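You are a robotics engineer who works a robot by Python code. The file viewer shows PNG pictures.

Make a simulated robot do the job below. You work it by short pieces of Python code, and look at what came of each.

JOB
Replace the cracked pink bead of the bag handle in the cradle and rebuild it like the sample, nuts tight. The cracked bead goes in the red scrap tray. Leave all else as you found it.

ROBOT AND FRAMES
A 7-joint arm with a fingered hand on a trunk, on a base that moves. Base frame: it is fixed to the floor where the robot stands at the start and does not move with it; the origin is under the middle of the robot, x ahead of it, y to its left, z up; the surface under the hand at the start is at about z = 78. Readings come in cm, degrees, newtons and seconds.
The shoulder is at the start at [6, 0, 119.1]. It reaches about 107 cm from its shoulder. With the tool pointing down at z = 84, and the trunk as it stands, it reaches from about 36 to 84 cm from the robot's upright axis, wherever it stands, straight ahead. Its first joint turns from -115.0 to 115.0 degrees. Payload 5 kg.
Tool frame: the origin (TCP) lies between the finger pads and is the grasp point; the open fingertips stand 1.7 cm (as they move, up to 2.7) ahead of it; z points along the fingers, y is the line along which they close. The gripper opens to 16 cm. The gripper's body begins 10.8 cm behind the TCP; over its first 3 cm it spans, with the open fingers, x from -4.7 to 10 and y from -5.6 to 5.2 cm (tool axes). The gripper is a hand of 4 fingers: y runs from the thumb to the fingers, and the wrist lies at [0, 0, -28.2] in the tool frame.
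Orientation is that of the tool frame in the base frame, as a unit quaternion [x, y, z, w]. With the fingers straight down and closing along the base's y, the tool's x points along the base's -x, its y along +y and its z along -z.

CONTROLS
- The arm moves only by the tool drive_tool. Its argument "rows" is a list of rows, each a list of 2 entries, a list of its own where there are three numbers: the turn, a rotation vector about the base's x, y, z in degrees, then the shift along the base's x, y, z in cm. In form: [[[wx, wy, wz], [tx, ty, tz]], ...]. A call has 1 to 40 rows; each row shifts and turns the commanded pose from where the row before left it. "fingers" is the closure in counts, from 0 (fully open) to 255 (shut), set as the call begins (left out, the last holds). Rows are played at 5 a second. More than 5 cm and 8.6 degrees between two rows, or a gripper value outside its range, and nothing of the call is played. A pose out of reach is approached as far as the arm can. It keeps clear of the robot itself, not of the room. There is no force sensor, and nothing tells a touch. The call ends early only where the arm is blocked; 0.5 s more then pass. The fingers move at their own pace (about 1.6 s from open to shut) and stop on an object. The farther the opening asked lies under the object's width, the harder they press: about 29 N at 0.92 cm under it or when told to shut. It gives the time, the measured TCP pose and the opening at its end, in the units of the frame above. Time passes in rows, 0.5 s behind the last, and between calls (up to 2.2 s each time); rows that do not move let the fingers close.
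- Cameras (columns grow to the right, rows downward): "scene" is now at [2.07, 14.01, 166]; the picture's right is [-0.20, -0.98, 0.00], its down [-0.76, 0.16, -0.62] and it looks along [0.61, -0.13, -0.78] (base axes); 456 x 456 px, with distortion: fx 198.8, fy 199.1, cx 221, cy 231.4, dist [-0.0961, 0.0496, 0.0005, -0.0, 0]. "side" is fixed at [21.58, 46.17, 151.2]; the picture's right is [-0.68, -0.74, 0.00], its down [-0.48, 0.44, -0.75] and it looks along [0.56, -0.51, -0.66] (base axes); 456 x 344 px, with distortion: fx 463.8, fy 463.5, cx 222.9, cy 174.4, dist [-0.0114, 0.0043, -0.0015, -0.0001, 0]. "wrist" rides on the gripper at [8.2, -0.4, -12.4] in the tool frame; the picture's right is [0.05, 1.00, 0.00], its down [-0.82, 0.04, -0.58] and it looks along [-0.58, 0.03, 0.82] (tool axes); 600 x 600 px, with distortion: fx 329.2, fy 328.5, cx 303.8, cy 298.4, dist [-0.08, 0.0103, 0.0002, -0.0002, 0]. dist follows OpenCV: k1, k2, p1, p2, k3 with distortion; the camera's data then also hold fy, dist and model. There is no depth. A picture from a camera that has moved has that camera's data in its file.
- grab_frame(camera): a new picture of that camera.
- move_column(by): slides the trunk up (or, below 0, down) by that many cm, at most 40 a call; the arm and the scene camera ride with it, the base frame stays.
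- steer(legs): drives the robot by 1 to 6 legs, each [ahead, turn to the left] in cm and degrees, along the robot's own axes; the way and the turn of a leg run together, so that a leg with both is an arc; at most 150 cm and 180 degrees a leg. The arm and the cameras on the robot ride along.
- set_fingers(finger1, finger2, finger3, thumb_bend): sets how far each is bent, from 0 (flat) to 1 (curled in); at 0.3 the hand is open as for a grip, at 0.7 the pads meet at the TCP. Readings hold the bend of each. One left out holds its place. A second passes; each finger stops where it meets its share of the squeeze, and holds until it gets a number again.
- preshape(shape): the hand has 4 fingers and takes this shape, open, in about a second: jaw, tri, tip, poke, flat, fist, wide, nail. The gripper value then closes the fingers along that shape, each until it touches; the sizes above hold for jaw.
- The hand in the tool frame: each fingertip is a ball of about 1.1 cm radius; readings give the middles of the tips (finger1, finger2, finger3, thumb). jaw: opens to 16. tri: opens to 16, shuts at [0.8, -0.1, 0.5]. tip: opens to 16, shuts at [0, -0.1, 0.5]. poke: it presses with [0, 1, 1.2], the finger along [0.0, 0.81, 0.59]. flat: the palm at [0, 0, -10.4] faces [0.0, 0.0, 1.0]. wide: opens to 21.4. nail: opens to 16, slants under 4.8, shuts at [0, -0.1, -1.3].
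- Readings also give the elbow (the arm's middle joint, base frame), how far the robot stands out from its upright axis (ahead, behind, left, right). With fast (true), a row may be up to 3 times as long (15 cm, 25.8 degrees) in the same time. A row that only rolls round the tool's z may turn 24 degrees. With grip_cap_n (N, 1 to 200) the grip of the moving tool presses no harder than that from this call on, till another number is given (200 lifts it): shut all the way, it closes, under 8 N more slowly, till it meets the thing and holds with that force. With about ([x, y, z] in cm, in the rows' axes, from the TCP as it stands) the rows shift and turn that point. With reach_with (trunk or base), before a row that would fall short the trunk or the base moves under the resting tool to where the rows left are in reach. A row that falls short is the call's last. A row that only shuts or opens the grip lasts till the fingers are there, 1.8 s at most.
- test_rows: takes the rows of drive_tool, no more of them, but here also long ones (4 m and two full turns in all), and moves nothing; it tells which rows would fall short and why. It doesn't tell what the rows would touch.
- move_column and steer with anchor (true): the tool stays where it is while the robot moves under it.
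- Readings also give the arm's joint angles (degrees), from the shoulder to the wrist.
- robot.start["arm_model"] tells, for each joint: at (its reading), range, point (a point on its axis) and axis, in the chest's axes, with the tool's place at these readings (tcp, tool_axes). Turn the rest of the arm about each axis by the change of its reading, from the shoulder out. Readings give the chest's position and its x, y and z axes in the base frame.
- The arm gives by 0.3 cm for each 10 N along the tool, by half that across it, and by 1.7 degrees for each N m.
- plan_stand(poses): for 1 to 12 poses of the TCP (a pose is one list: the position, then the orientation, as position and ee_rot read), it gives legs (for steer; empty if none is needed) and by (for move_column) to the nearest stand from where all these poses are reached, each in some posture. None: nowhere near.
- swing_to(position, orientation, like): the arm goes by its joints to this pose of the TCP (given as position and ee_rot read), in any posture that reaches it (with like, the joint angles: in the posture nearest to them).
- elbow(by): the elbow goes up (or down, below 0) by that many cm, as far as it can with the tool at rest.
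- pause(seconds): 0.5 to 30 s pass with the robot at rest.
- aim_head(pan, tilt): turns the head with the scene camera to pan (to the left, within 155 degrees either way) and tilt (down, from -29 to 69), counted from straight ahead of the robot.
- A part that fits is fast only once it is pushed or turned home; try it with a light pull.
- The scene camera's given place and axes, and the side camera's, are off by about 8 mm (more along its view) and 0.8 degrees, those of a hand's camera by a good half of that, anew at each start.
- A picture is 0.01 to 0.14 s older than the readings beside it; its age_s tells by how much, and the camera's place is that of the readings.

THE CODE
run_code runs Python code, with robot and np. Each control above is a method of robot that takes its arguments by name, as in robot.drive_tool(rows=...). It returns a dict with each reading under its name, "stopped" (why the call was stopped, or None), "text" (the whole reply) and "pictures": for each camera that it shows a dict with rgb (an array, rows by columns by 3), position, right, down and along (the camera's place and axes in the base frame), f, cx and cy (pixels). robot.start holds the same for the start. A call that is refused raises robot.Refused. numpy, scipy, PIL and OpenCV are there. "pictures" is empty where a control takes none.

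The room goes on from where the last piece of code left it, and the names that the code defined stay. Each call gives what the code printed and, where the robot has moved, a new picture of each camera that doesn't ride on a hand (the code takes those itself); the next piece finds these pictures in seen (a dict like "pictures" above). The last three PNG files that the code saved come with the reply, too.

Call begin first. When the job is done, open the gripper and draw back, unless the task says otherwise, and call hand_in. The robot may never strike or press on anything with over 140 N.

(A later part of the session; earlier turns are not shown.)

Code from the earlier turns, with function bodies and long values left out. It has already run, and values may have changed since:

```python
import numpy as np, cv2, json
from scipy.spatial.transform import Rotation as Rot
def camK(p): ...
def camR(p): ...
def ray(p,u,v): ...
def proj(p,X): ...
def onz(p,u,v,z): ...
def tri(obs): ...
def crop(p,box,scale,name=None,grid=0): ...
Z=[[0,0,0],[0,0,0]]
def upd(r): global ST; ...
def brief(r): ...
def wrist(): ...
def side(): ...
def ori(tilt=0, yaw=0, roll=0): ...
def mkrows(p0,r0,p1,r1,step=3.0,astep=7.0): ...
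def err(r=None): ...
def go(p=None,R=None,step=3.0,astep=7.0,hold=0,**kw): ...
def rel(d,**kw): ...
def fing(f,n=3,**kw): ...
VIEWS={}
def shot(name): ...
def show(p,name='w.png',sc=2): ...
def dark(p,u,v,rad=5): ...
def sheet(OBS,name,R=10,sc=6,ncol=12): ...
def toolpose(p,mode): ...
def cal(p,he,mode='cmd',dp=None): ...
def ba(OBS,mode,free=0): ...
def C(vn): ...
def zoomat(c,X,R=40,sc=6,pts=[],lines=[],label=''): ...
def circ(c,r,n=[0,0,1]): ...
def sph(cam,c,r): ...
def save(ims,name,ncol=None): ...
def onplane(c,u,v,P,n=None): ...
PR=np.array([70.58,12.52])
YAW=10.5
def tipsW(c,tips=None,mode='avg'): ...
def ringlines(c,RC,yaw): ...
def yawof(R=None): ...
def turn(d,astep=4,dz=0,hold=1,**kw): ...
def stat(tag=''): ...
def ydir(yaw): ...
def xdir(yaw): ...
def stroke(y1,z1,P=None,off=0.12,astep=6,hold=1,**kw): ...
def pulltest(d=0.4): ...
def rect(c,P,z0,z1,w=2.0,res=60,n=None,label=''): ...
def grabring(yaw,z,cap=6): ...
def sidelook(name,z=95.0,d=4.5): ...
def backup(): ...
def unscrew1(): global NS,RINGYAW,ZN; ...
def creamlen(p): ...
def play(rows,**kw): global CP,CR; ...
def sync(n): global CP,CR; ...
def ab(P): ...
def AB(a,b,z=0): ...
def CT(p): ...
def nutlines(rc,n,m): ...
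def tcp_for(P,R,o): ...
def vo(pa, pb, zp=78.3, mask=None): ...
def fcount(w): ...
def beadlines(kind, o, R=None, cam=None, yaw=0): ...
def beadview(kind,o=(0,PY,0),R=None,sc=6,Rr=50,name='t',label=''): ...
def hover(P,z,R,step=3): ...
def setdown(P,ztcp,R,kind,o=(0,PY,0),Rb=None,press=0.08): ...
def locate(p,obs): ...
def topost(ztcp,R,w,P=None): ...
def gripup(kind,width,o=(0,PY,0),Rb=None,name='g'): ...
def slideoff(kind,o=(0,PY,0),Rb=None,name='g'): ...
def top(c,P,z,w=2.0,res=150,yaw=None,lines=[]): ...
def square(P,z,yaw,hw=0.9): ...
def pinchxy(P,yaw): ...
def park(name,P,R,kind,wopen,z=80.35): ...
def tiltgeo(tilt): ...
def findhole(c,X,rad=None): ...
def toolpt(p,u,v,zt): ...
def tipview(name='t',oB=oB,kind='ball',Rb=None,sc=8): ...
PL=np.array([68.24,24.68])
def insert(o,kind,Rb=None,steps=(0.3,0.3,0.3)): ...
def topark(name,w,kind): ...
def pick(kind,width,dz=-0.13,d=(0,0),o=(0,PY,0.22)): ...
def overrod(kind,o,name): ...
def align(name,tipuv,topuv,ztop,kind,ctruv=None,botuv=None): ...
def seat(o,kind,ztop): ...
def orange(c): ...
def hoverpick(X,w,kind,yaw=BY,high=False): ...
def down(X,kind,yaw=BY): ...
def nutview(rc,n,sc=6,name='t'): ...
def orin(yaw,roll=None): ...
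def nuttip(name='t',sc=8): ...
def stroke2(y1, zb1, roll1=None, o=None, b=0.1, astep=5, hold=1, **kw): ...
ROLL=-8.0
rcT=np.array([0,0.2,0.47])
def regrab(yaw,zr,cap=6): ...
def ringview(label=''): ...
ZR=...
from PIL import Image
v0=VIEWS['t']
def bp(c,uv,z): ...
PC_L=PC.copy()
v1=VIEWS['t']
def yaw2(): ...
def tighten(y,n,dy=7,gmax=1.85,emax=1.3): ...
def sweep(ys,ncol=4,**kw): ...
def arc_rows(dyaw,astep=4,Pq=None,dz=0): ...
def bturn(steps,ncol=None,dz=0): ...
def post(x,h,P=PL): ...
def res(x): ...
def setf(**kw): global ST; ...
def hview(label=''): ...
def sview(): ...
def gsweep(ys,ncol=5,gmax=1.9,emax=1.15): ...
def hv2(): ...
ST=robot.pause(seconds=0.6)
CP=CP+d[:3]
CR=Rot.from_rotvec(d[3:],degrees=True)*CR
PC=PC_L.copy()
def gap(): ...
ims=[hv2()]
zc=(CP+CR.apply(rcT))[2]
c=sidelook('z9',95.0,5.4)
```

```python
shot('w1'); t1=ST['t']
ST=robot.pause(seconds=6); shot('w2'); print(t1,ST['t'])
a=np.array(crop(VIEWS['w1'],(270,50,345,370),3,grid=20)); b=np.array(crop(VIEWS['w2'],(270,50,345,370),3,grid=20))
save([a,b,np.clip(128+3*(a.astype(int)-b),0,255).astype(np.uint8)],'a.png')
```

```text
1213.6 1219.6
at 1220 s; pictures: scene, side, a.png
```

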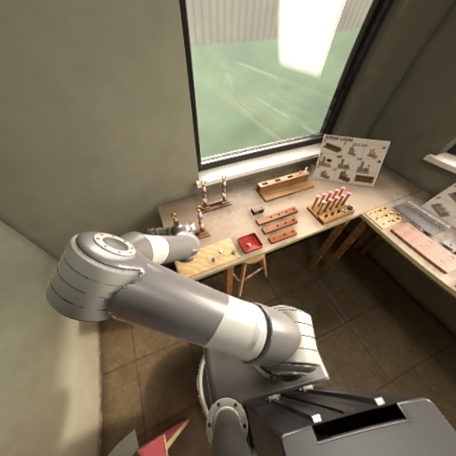

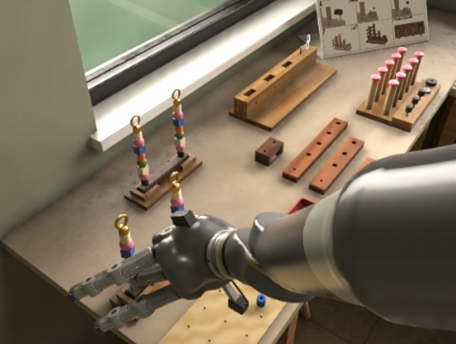

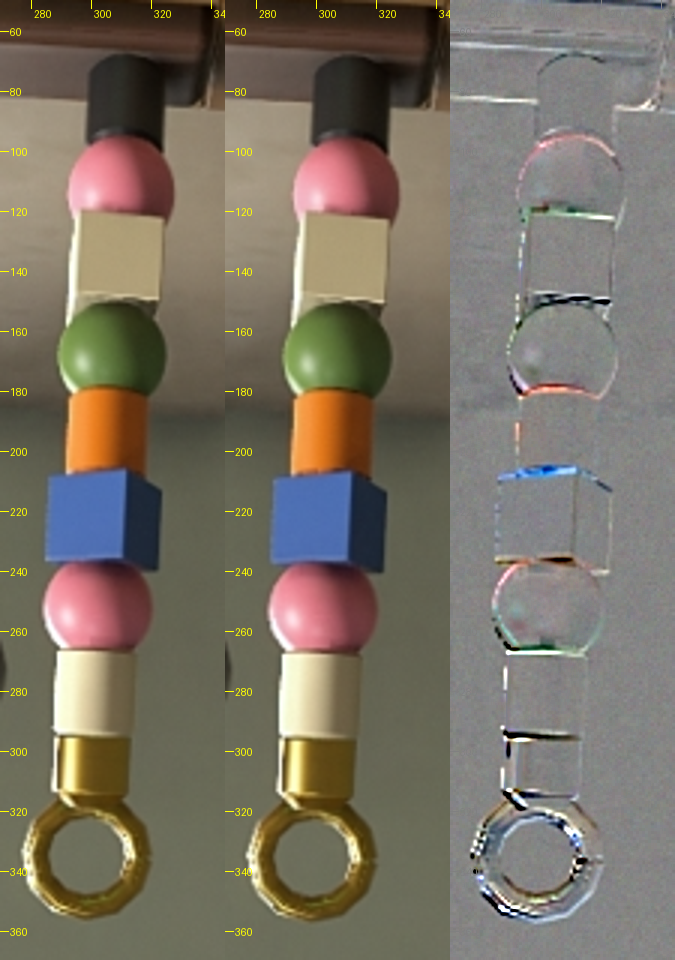

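```python
r=robot.elbow(by=6); print(r['elbow'])
backup(); go([PL[0],PL[1],101.9],hold=0); YREF=-50
zc=(CP+CR.apply(rcT))[2]
stroke2(-92,zc,roll1=ROLL,o=rcT,astep=8.2,hold=0)
r=robot.elbow(by=4); print(r['elbow'],r['joint angles'])
PC=PC_L+[0,-0.12,0]
go(tcp_for(PC+0.1*ydir(-92)+[0,0,ZR],orin(-92),rcT),orin(-92),step=1.0,hold=2); stat()
ims=[ringview('open'),zoomat(CT(v0),[0,0,1.6],(40,55),5,label='L ref'),zoomat(CT(v1),[0,0,1.6],(40,55),5,label='R ref')]
save(ims,'a.png')
```

```text
[24.16, 19.62, 147.18]
[29.77, 14.29, 146.2] [-33.8, 40.1, -16.1, 81.8, -7.5, 61.1, 2.2]
 yaw -92.0 cp [68.04 24.43 98.66] e [0.07 0.21 0.13] [0.04 0.13 0.3 ] w 3.47 tips [0.05, 2.87, 0.55] [-0.07, -3.06, 0.4] q7 3.1
at 1231 s; pictures: scene, side, a.png
```

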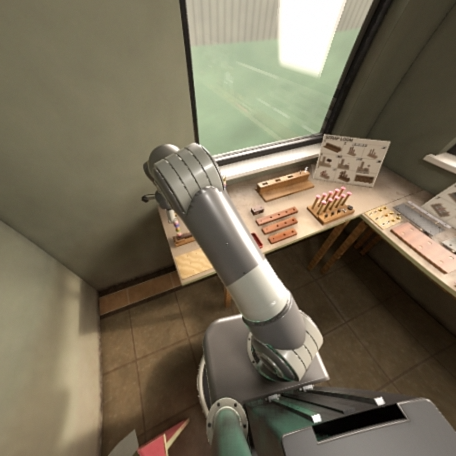

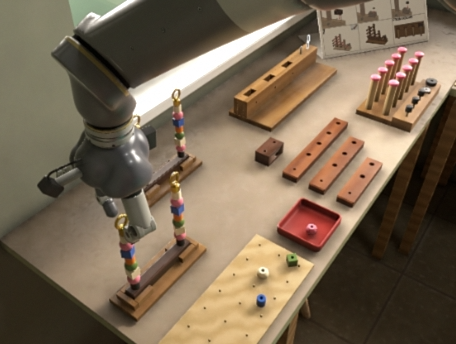

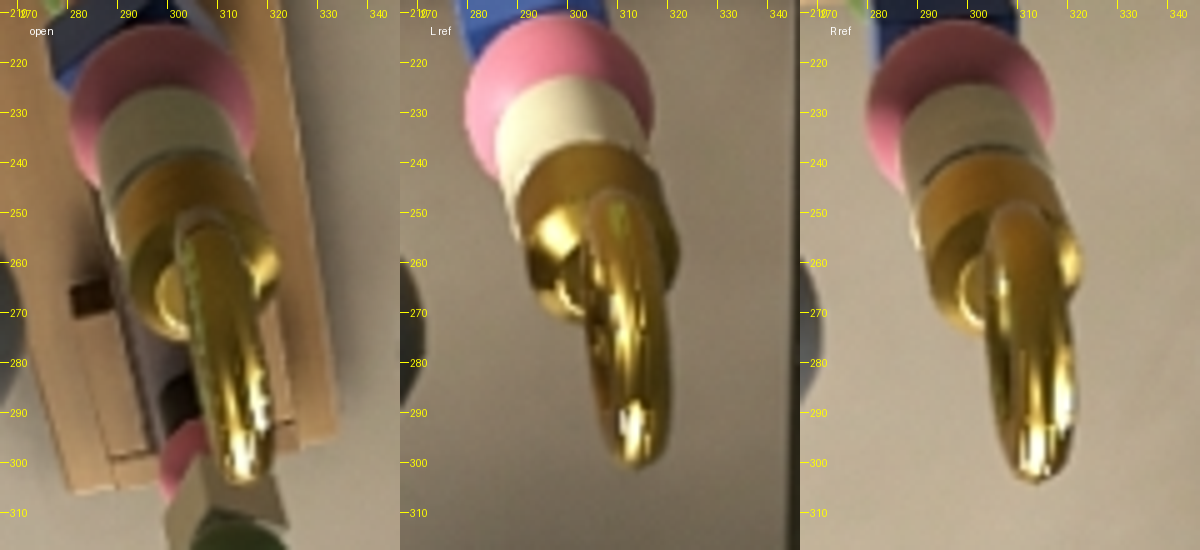

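```python
PC=PC+[0,-0.04,0]; go(tcp_for(PC+0.1*ydir(-92)+[0,0,ZR],orin(-92),rcT),orin(-92),hold=0)
fing(226,n=2,grip_cap_n=6); fing(255,n=5,grip_cap_n=6); stat('6N'); print(gap())
ims=[ringview('6N')]
setf(finger2=0.71,thumb_bend=0.71); print(gap())
play([Z]*2,grip_cap_n=25); stat('cap25'); print(gap(),ST['shape']); ims.append(ringview('.71'))
if gap()>1.6:
    setf(finger2=0.725,thumb_bend=0.725); stat(); print(gap()); ims.append(ringview('.725'))
save(ims,'a.png')
```

```text
6N yaw -92.0 cp [68.04 24.39 98.66] e [0.06 0.11 0.34] [ 0.03 -0.04  0.38] w 0.01 tips [-0.04, 0.76, 0.64] [0.02, -1.2, 0.33] q7 3.1
1.96
{'finger2': 0.71, 'thumb_bend': 0.71} [0.11, 0.71, 0.14, 0.71] [[0.04, 0.9, 0.51], [-2.97, 10.91, -0.39], [-0.01, -1.04, 0.27]] None
1.94
cap25 yaw -92.0 cp [68.04 24.39 98.66] e [0.07 0.19 0.03] [0.04 0.13 0.3 ] w 11.29 tips [-0.01, 0.87, 0.61] [-0.01, -0.98, 0.18] q7 3.1
1.85 fingers
{'finger2': 0.725, 'thumb_bend': 0.725} [0.11, 0.73, 0.14, 0.69] [[0.01, 0.4, 0.41], [-2.97, 10.91, -0.39], [0.01, -1.11, 0.17]] None
 yaw -92.0 cp [68.04 24.39 98.66] e [0.09 0.17 0.05] [ 0.03 -0.04  0.38] w 11.42 tips [0.01, 0.4, 0.41] [0.01, -1.11, 0.17] q7 3.1
1.5100000000000002
at 1239 s; pictures: scene, side, a.png
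```

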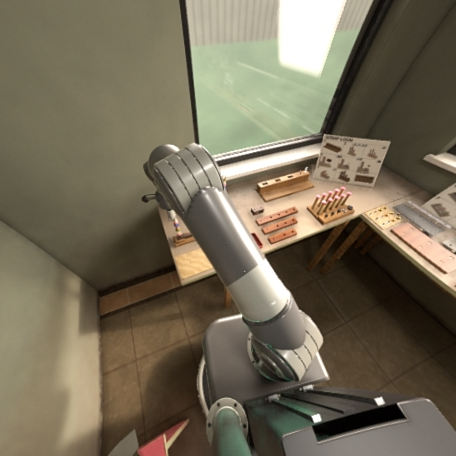

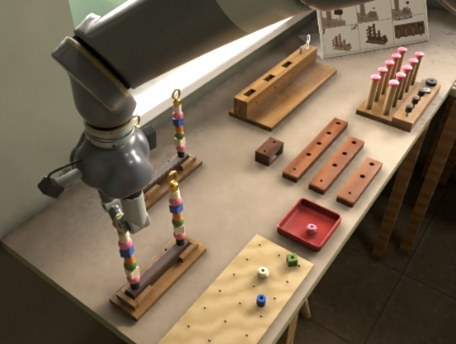

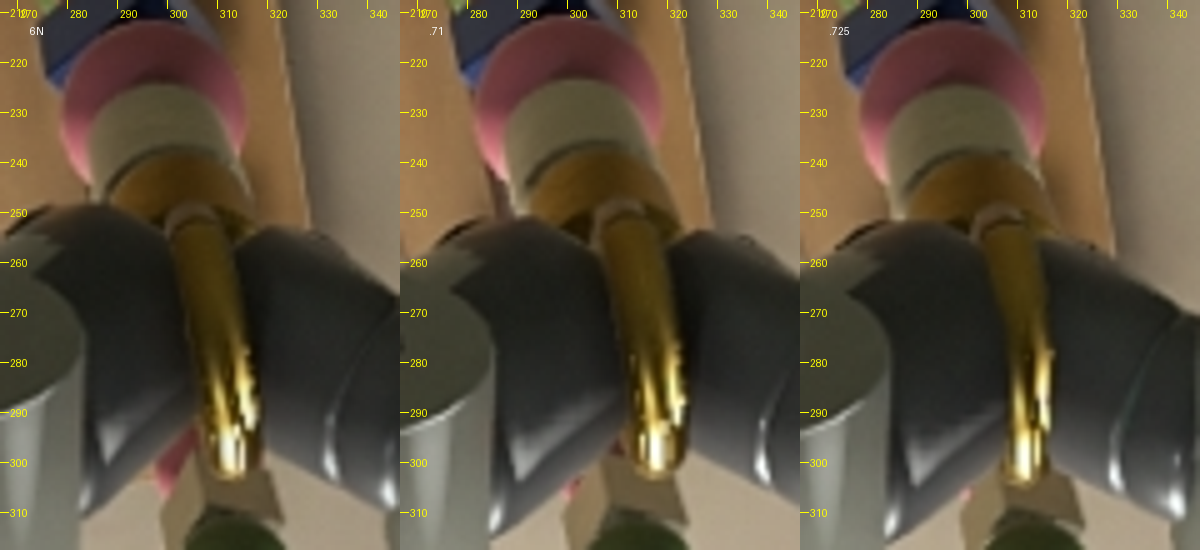

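```python
def gsweep(ys,ncol=5,gmax=2.2,emax=1.15,gmin=1.1):
    ims=[]
    for y in ys:
        stroke2(y,ZR,o=rcT,astep=3,hold=1); e=err(); g=gap()
        print('%d: tq %.2f gap %.2f'%(y,e[1][2],g),np.round(e[0],2),np.round(e[1][:2],2),ST['fingertips'][1],ST['fingertips'][3])
        shot('t'); ims.append(zoomat(CT(VIEWS['t']),[0,0,3.2],(40,75),4,label='%d'%y))
        if g>gmax or abs(e[1][2])>emax or g<gmin or np.abs(e[1][:2]).max()>0.8: print('guard'); break
    save(ims,'a.png',min(ncol,len(ims))); return y
yy=gsweep([-99,-106,-113,-120])
```

```text
-99: tq 0.31 gap 1.85 [0.13 0.29 0.05] [ 0.11 -0.14] [0.04, 1.19, 0.37] [0.06, -0.66, -0.02]
-106: tq 0.70 gap 1.72 [0.13 0.18 0.17] [ 0.14 -0.29] [-0.03, 0.96, 0.44] [0.05, -0.76, 0.11]
-113: tq 0.35 gap 1.70 [-0.09  0.23  0.14] [-0.01 -0.19] [-0.01, 0.94, 0.5] [0.05, -0.76, 0.11]
-120: tq 0.44 gap 1.70 [-0.14  0.19  0.11] [0.28 0.04] [-0.01, 0.94, 0.5] [0.05, -0.76, 0.11]
at 1247 s; pictures: scene, side, a.png
```

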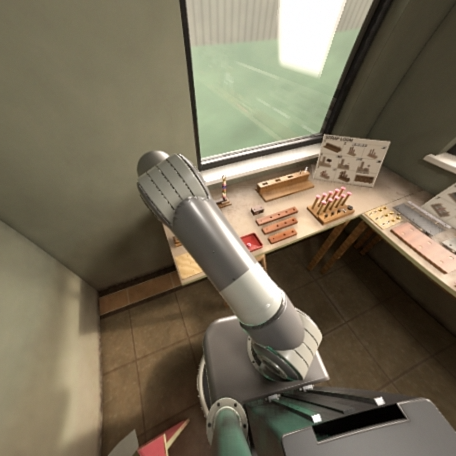

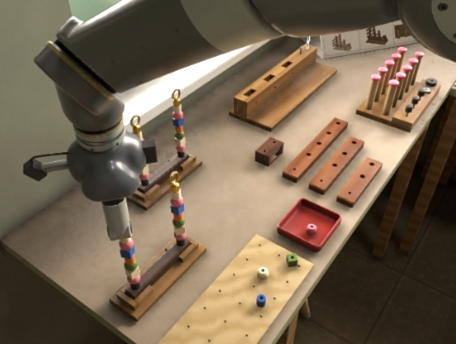

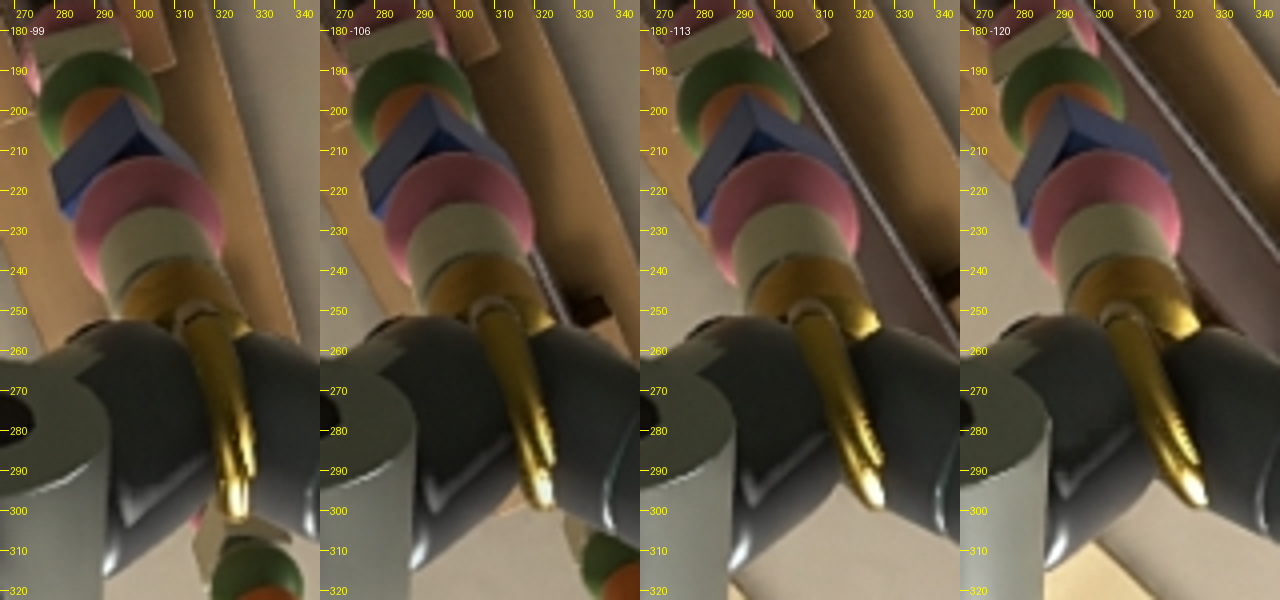

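```python
ims=[]
for i in range(5):
    ST=robot.pause(seconds=0.5); print(ST['t'],ST['position'],ST['fingertips'][1],ST['fingertips'][3],ST['bend'])
    shot('t'); ims.append(np.array(crop(VIEWS['t'],(265,165,345,315),4,grid=20)))
save(ims,'a.png')
```

```text
1247.1 [67.93, 24.65, 98.76] [-0.01, 0.94, 0.5] [0.05, -0.76, 0.11] [0.11, 0.71, 0.14, 0.71]
1247.6 [67.93, 24.64, 98.76] [-0.01, 0.94, 0.5] [0.05, -0.76, 0.11] [0.11, 0.71, 0.14, 0.71]
1248.1 [67.93, 24.64, 98.76] [-0.01, 0.94, 0.5] [0.05, -0.76, 0.11] [0.11, 0.71, 0.14, 0.71]
1248.7 [67.93, 24.64, 98.76] [-0.08, 0.86, 0.43] [0.05, -0.76, 0.11] [0.11, 0.71, 0.14, 0.71]
1249.2 [67.93, 24.63, 98.76] [-0.08, 0.86, 0.43] [0.05, -0.76, 0.11] [0.11, 0.71, 0.14, 0.71]
at 1249 s; pictures: scene, side, a.png
```

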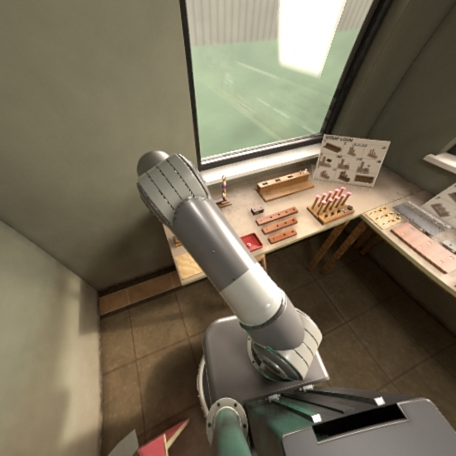

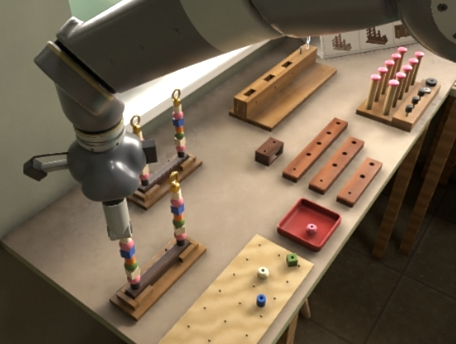

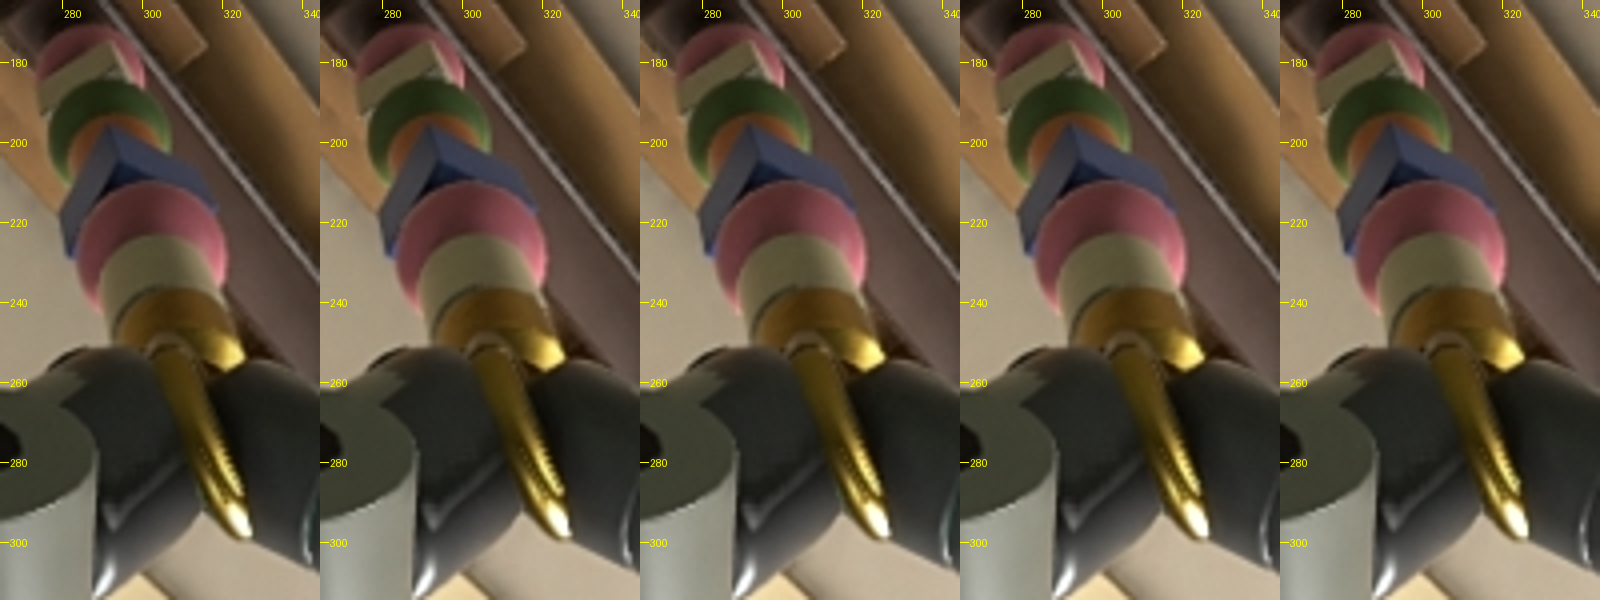

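```python
stroke2(-110,ZR,o=rcT,astep=3,hold=0)
fing(fcount(3.0),n=6,grip_cap_n=15); stat()
ZR0=ZR; ZR=ZR0-0.2; YREF=-100
go(tcp_for(PC+0.1*ydir(-100)+[0,0,ZR],orin(-100),rcT),orin(-100),astep=4,hold=2); stat()
ims=[ringview('open')]; v2=VIEWS['t']
fing(226,n=2,grip_cap_n=6); fing(255,n=5,grip_cap_n=6); stat('6N'); print(gap()); ims.append(ringview('6N'))
for cap in (12,18):
    if gap()>1.5:
        fing(255,n=3,grip_cap_n=cap); stat('%dN'%cap); print(gap()); ims.append(ringview('%dN'%cap))
save(ims,'a.png')
```

```text
yaw -110.0 cp [68.05 24.44 98.66] e [-0.04  0.18  0.02] [-0.08 -0.06 -0.01] w 3.09 tips [0.06, 2.45, 0.6] [-0.03, -2.73, 0.43] q7 20.4
 yaw -100.0 cp [68.04 24.42 98.46] e [-0.12  0.2  -0.07] [-0.21 -0.05  0.14] w 3.09 tips [0.06, 2.45, 0.6] [-0.03, -2.73, 0.43] q7 11.3
6N yaw -100.0 cp [68.04 24.42 98.46] e [-0.    0.21  0.06] [-0.28  0.04  0.13] w 0.07 tips [0.02, 0.99, 0.56] [-0.01, -1.25, 0.42] q7 11.3
2.24
12N yaw -100.0 cp [68.04 24.42 98.46] e [-0.    0.2   0.08] [-0.28  0.04  0.13] w 0.0 tips [0.01, 0.9, 0.62] [-0.08, -1.12, 0.43] q7 11.3
2.02
18N yaw -100.0 cp [68.04 24.42 98.46] e [-0.    0.2   0.08] [-0.28  0.04  0.13] w 0.0 tips [0.01, 0.9, 0.62] [-0.08, -1.12, 0.43] q7 11.3
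2.02
at 1259 s; pictures: scene, side, a.png
```

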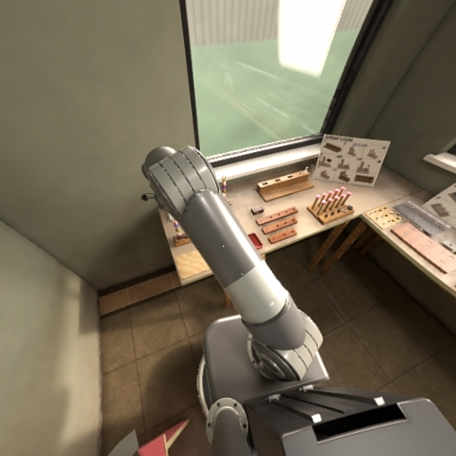

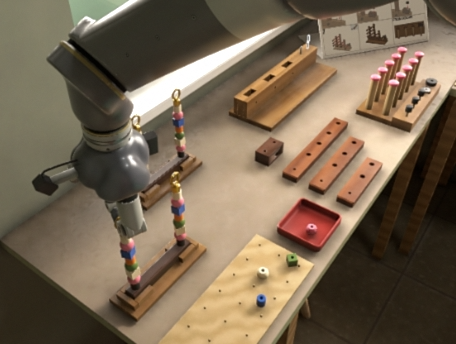

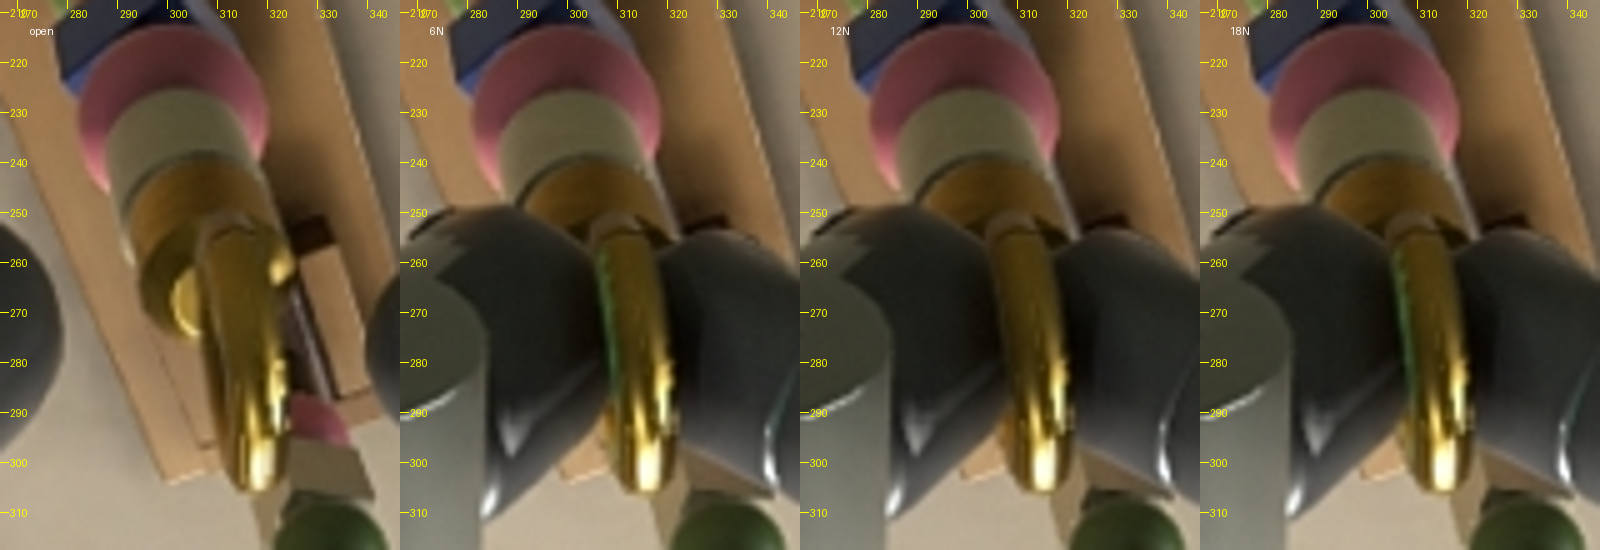

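```python
yy=gsweep([-108,-116,-124,-132],gmax=2.4,gmin=1.3)
```

```text
-108: tq 0.47 gap 2.20 [0.06 0.17 0.02] [-0.18 -0.09] [-0.02, 1.02, 0.63] [-0.04, -1.18, 0.45]
-116: tq 0.59 gap 2.12 [0.02 0.19 0.04] [-0.28 -0.  ] [-0.02, 1.02, 0.63] [0.13, -1.1, 0.34]
-124: tq 0.88 gap 1.92 [0.01 0.15 0.06] [-0.13 -0.17] [0.02, 0.83, 0.62] [0.0, -1.09, 0.26]
-132: tq 0.82 gap 1.92 [0.05 0.16 0.06] [-0.16 -0.35] [0.02, 0.83, 0.62] [0.0, -1.09, 0.26]
at 1263 s; pictures: scene, side, a.png
```

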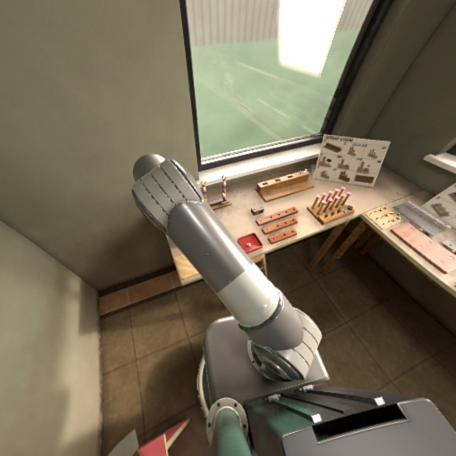

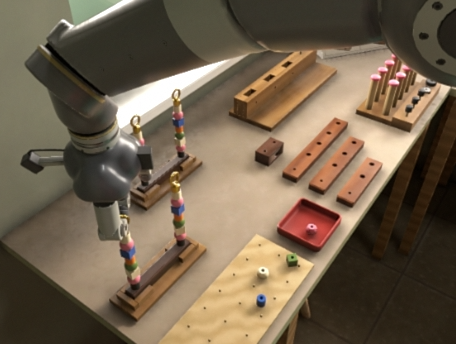

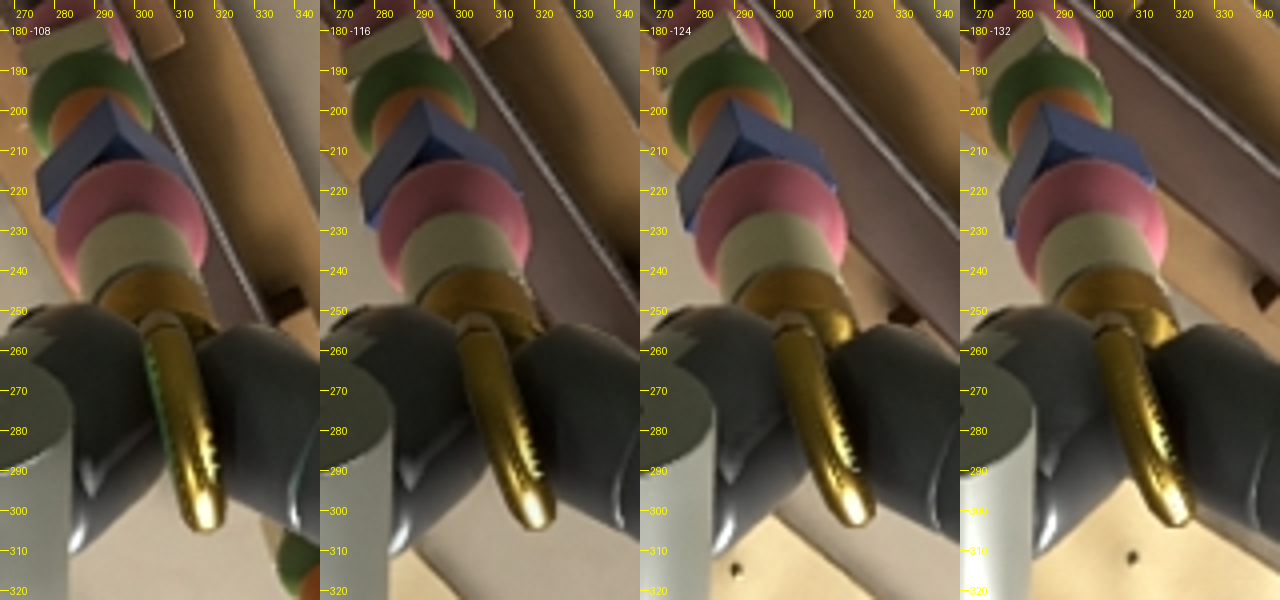

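```python
stroke2(-122,ZR,o=rcT,astep=3,hold=0)
fing(fcount(3.6),n=6,grip_cap_n=15); rel([0,0,3.4],step=1.6); zc=(CP+CR.apply(rcT))[2]; YREF=-30
stroke2(-30,zc,o=rcT,astep=8.2,hold=0)
r=robot.elbow(by=5); print(r['elbow'],r['joint angles'])
stroke2(64,zc,o=rcT,astep=8.2,hold=0); print(ST['elbow'],ST['joint angles'])
go(tcp_for(PC+0.1*ydir(64)+[0,0,ZR],orin(64),rcT),orin(64),step=1.2,hold=2); stat()
save([ringview('open'),zoomat(CT(v2),[0,0,1.6],(40,55),5,label='last')],'a.png')
```

```text
[32.37, 8.33, 146.43] [-16.7, 39.9, 3.9, 80.7, -13.8, 62.4, -59.1]
[37.99, 5.3, 140.86] [-7.1, 51.0, 22.5, 63.7, -37.0, 87.1, -153.5]
 yaw 64.0 cp [68.35 24.32 98.46] e [ 0.1   0.1  -0.04] [ 0.2  -0.14  0.02] w 3.77 tips [0.07, 2.9, 0.56] [-0.06, -3.11, 0.39] q7 -151.3
at 1275 s; pictures: scene, side, a.png
```

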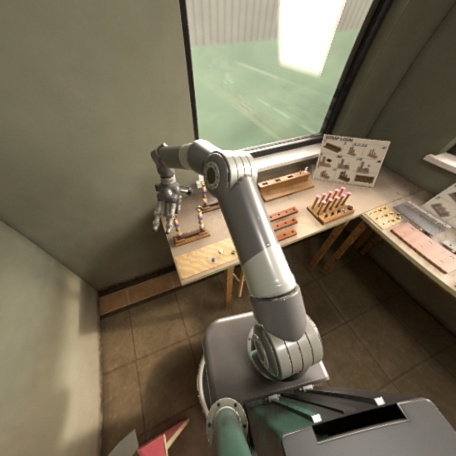

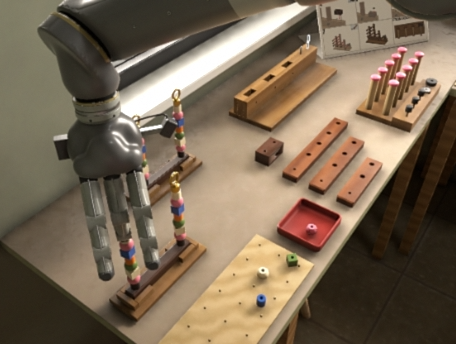

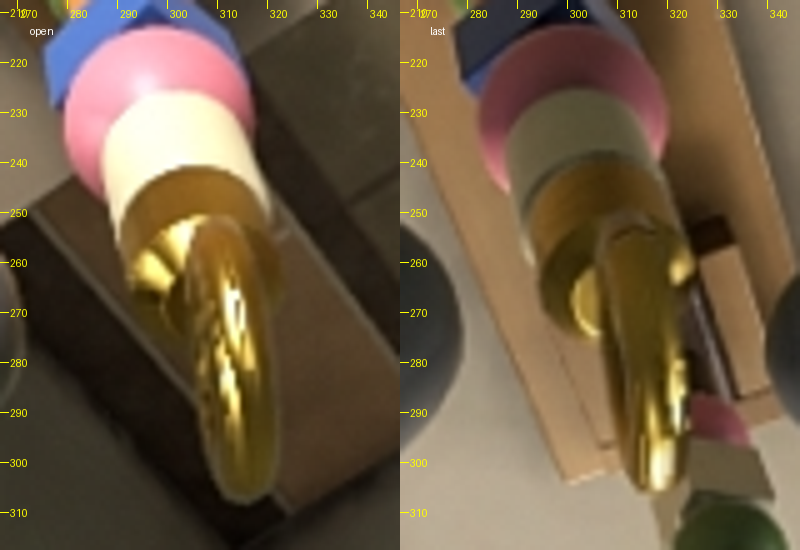

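```python
ZR=ZR0-0.12
go(tcp_for(PC+0.1*ydir(64)+[0,0,ZR],orin(64),rcT),orin(64),hold=0)
fing(226,n=2,grip_cap_n=6); fing(255,n=5,grip_cap_n=6); print(gap())
for cap in (13,22):
    if gap()>1.5: fing(255,n=3,grip_cap_n=cap); stat('%dN'%cap); print(gap())
YREF=0
if gap()>1.45: yy=gsweep([56,47,38,29,20],gmax=2.3,gmin=1.3)
```

```text
2.05
13N yaw 64.0 cp [68.35 24.32 98.54] e [-0.01  0.08  0.07] [ 0.31 -0.08  0.17] w 0.0 tips [-0.02, 0.94, 0.67] [0.01, -1.01, 0.41] q7 -151.5
1.95
22N yaw 64.0 cp [68.35 24.32 98.54] e [-0.01  0.08  0.07] [ 0.31 -0.08  0.17] w 0.0 tips [-0.02, 0.94, 0.67] [0.01, -1.01, 0.41] q7 -151.5
1.95
56: tq 0.48 gap 2.03 [-0.03  0.05  0.15] [-0.1   0.08] [0.01, 0.99, 0.57] [0.04, -1.04, 0.35]
47: tq 0.53 gap 1.95 [0.03 0.05 0.07] [-0.08 -0.05] [0.04, 0.91, 0.57] [0.04, -1.04, 0.35]
38: tq 0.53 gap 1.94 [0.03 0.07 0.07] [0.35 0.12] [0.04, 0.91, 0.57] [0.0, -1.03, 0.4]
29: tq 0.64 gap 1.83 [-0.07  0.18  0.1 ] [0.26 0.21] [0.04, 0.91, 0.57] [0.01, -0.92, 0.33]
20: tq 0.68 gap 1.83 [-0.01  0.18  0.1 ] [0.38 0.12] [0.04, 0.91, 0.57] [0.01, -0.92, 0.33]
at 1288 s; pictures: scene, side, a.png
```

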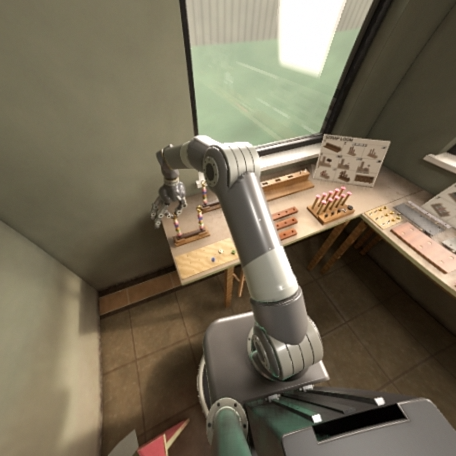

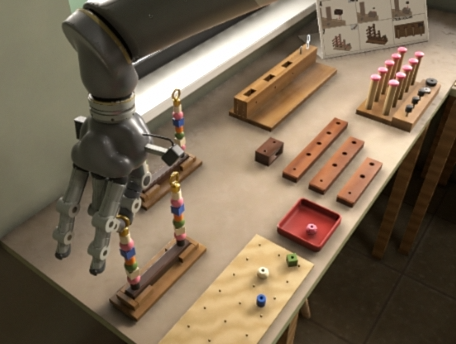

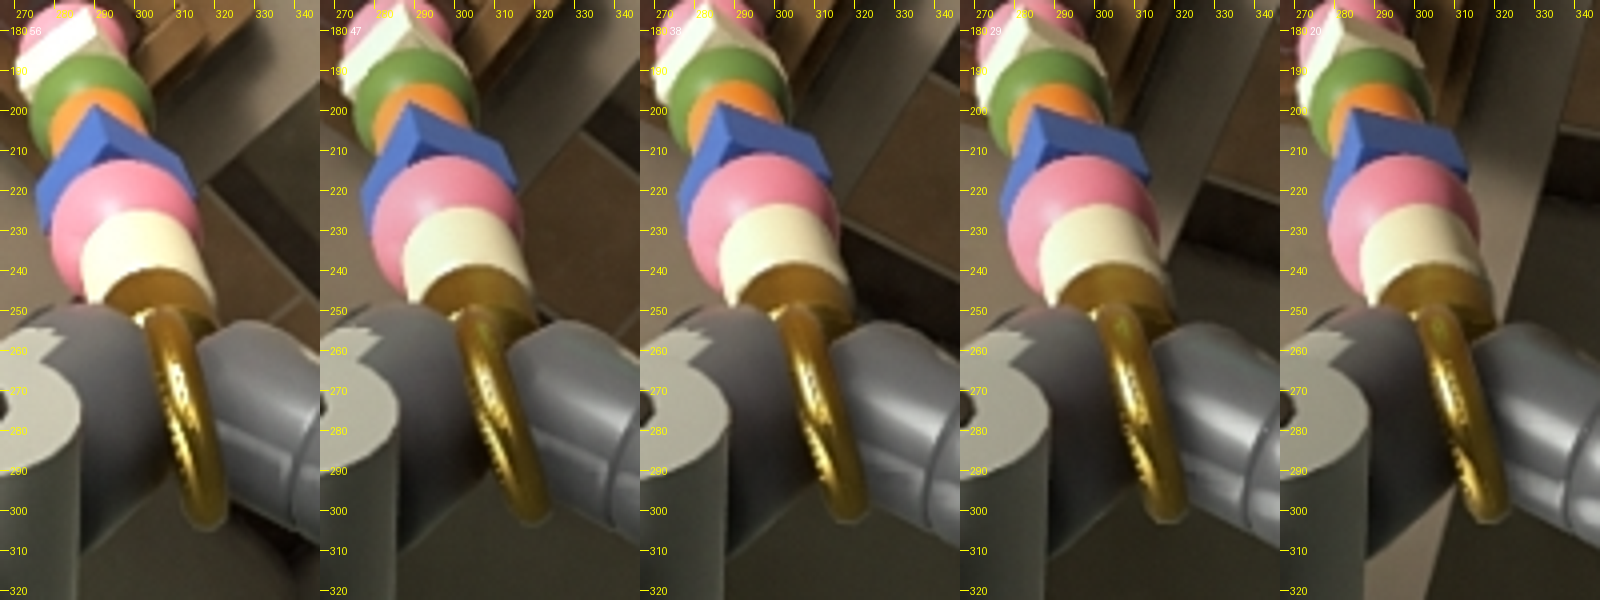

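```python
yy=gsweep([12,4,-4,-12,-19],gmax=2.2,gmin=1.3,emax=1.3)
```

```text
12: tq 0.90 gap 1.83 [-0.06  0.17  0.1 ] [0.41 0.18] [0.04, 0.91, 0.57] [0.01, -0.92, 0.33]
4: tq 0.84 gap 1.83 [-0.02  0.18  0.11] [0.14 0.24] [0.04, 0.91, 0.57] [0.01, -0.92, 0.33]
-4: tq 0.79 gap 1.68 [-0.03  0.18  0.11] [0.5  0.09] [0.04, 0.76, 0.61] [0.01, -0.92, 0.33]
-12: tq 0.86 gap 1.84 [0.01 0.16 0.12] [0.32 0.17] [-0.07, 0.9, 0.57] [-0.01, -0.94, 0.35]
-19: tq 0.53 gap -0.01 [ 0.05 -0.74 -0.29] [-2.71  0.36] [0.0, -0.05, -0.06] [-0.02, -0.04, -0.57]
guard
at 1293 s; pictures: scene, side, a.png
```

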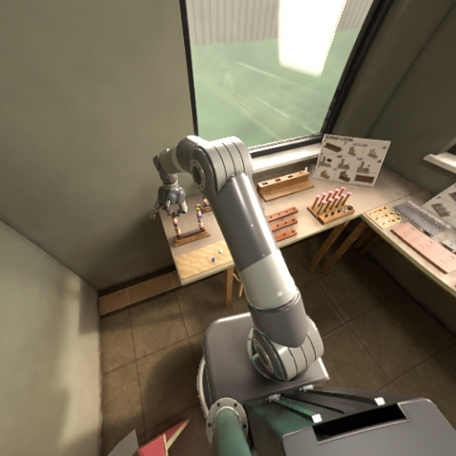

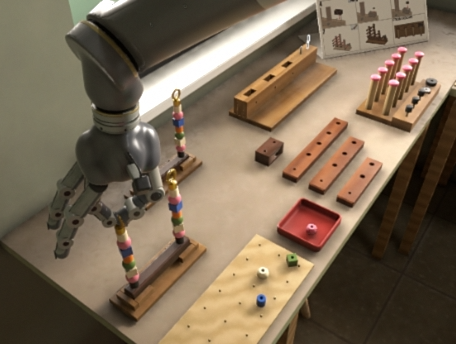

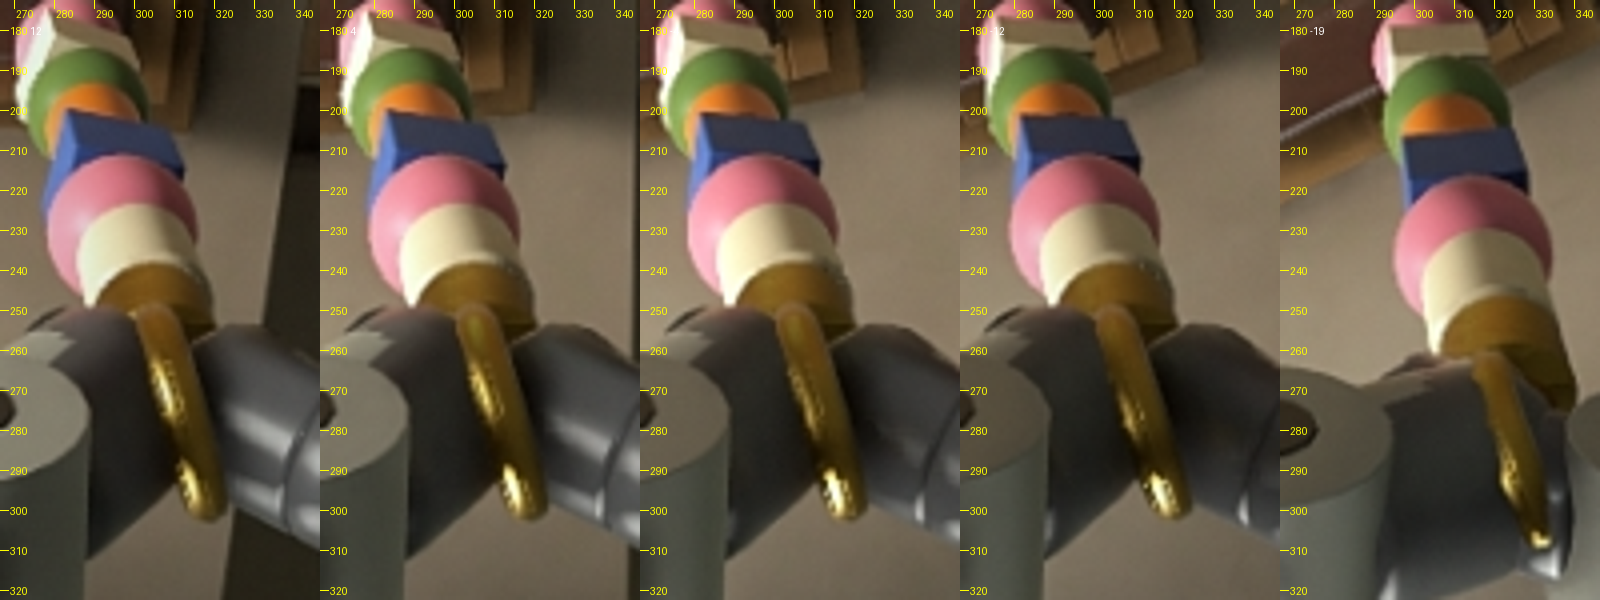

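```python
ST=robot.pause(seconds=0.5); stat(); print(ST['bend'],ST['fingertips'])
print(robot.test_rows(rows=[[[0,0,0],[0,0,0]]])['text']); print('from CP',[np.round(CP+CR.apply(t),1) for t in ST['fingertips']])
Rm=Rot.from_quat(ST['ee_rot']); print('from meas',[np.round(np.array(ST['position'])+Rm.apply(t),1) for t in ST['fingertips']])
shot('u3'); Image.fromarray(VIEWS['u3']['rgb'][100:400,60:420]).resize((1440,1200),Image.BICUBIC).save('a.png'); save([sview()],'b.png')
```

```text
yaw -19.0 cp [68.15 24.23 98.54] e [ 0.27 -0.2  -0.07] [-1.67 -0.32  1.07] w 0.17 tips [0.0, 0.46, 0.16] [-0.07, 0.11, -0.55] q7 -69.8
[0.26, 0.73, 0.26, 0.77] [[3.01, 9.46, 0.38], [0.0, 0.46, 0.16], [-3.02, 9.56, 0.4], [-0.07, 0.11, -0.55]]
every row is in reach
fingertips at the last pose, as now bent (base frame): [[68.4, 34.3, 99.5], [68.1, 24.2, 98.6], [74.1, 32.4, 99.4], [68.2, 24.5, 99.2]]
from CP [array([68.4, 34.1, 99.5]), array([68.3, 24.7, 98.4]), array([74.1, 32.3, 99.5]), array([68.2, 24.2, 99.1])]
from meas [array([68.5, 33.9, 99.1]), array([68.6, 24.5, 98.4]), array([74.2, 32.2, 99.2]), array([68.5, 24.1, 99. ])]
at 1296 s; pictures: scene, side, a.png, b.png
```

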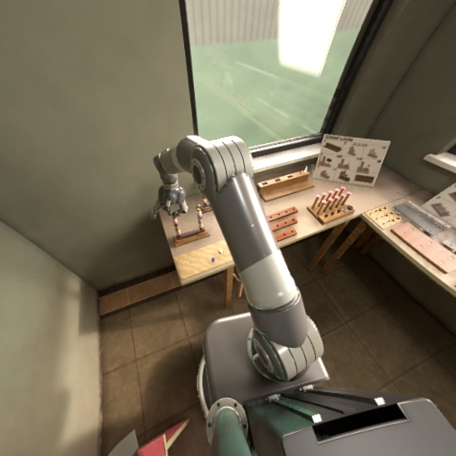

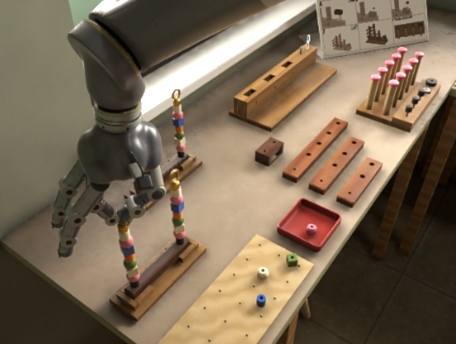

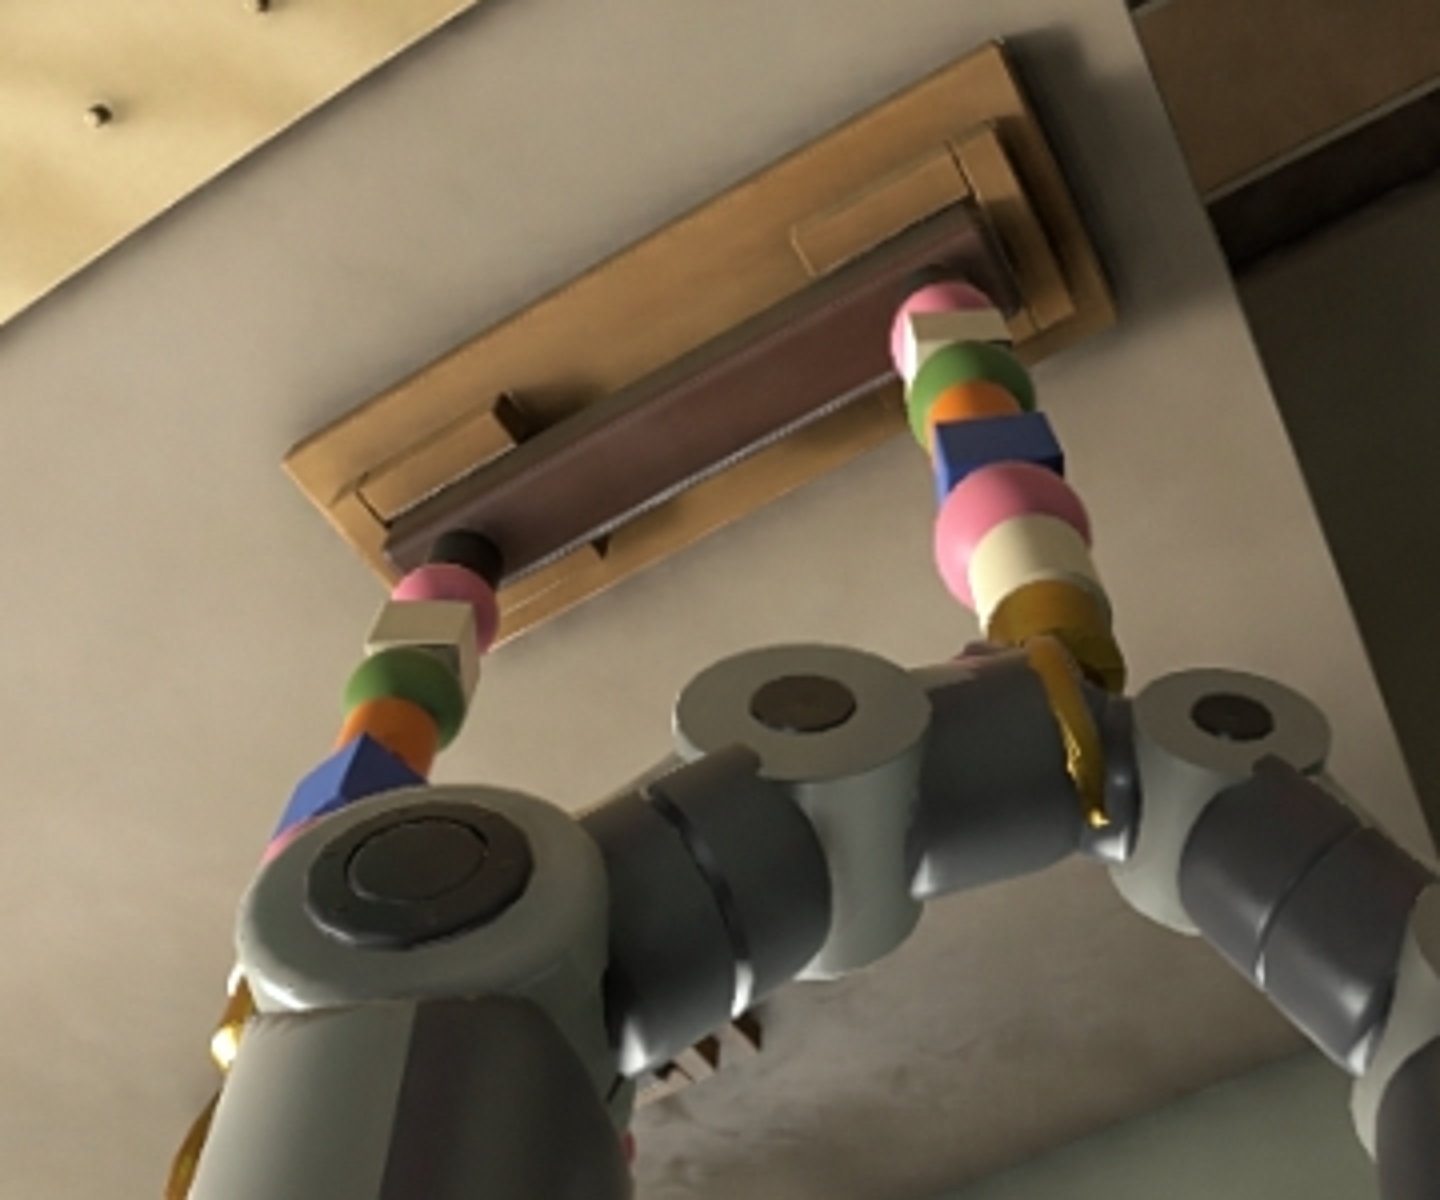

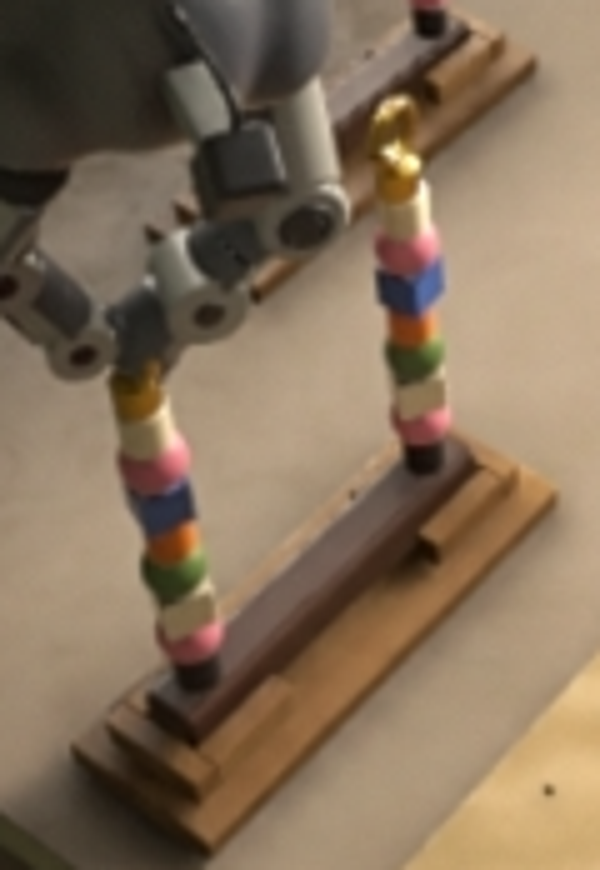

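```python
ims=[]
setf(thumb_bend=0.70); stat(); ims.append(hv2())
setf(thumb_bend=0.67); ST=robot.pause(seconds=0.6); stat(); ims.append(hv2())
save(ims,'a.png'); save([sview()],'b.png')
```

```text
{'thumb_bend': 0.7} [0.27, 0.76, 0.27, 0.78] [[-0.02, -0.34, 0.0], [-2.99, 9.51, 0.44], [0.02, -0.05, -0.48]] None
 yaw -19.0 cp [68.15 24.23 98.54] e [ 0.22 -0.13 -0.09] [-1.42 -0.22  0.74] w 8.58 tips [-0.02, -0.34, 0.0] [0.02, -0.05, -0.48] q7 -69.5
{'thumb_bend': 0.67} [0.27, 0.77, 0.27, 0.81] [[-0.02, -0.57, -0.06], [-2.99, 9.51, 0.44], [0.0, -0.39, -0.5]] None
 yaw -19.0 cp [68.15 24.23 98.54] e [ 0.21 -0.1  -0.12] [-1.31 -0.25  0.86] w 8.87 tips [-0.04, -0.75, -0.16] [0.0, -0.39, -0.5] q7 -69.5
at 1300 s; pictures: scene, side, a.png, b.png
```

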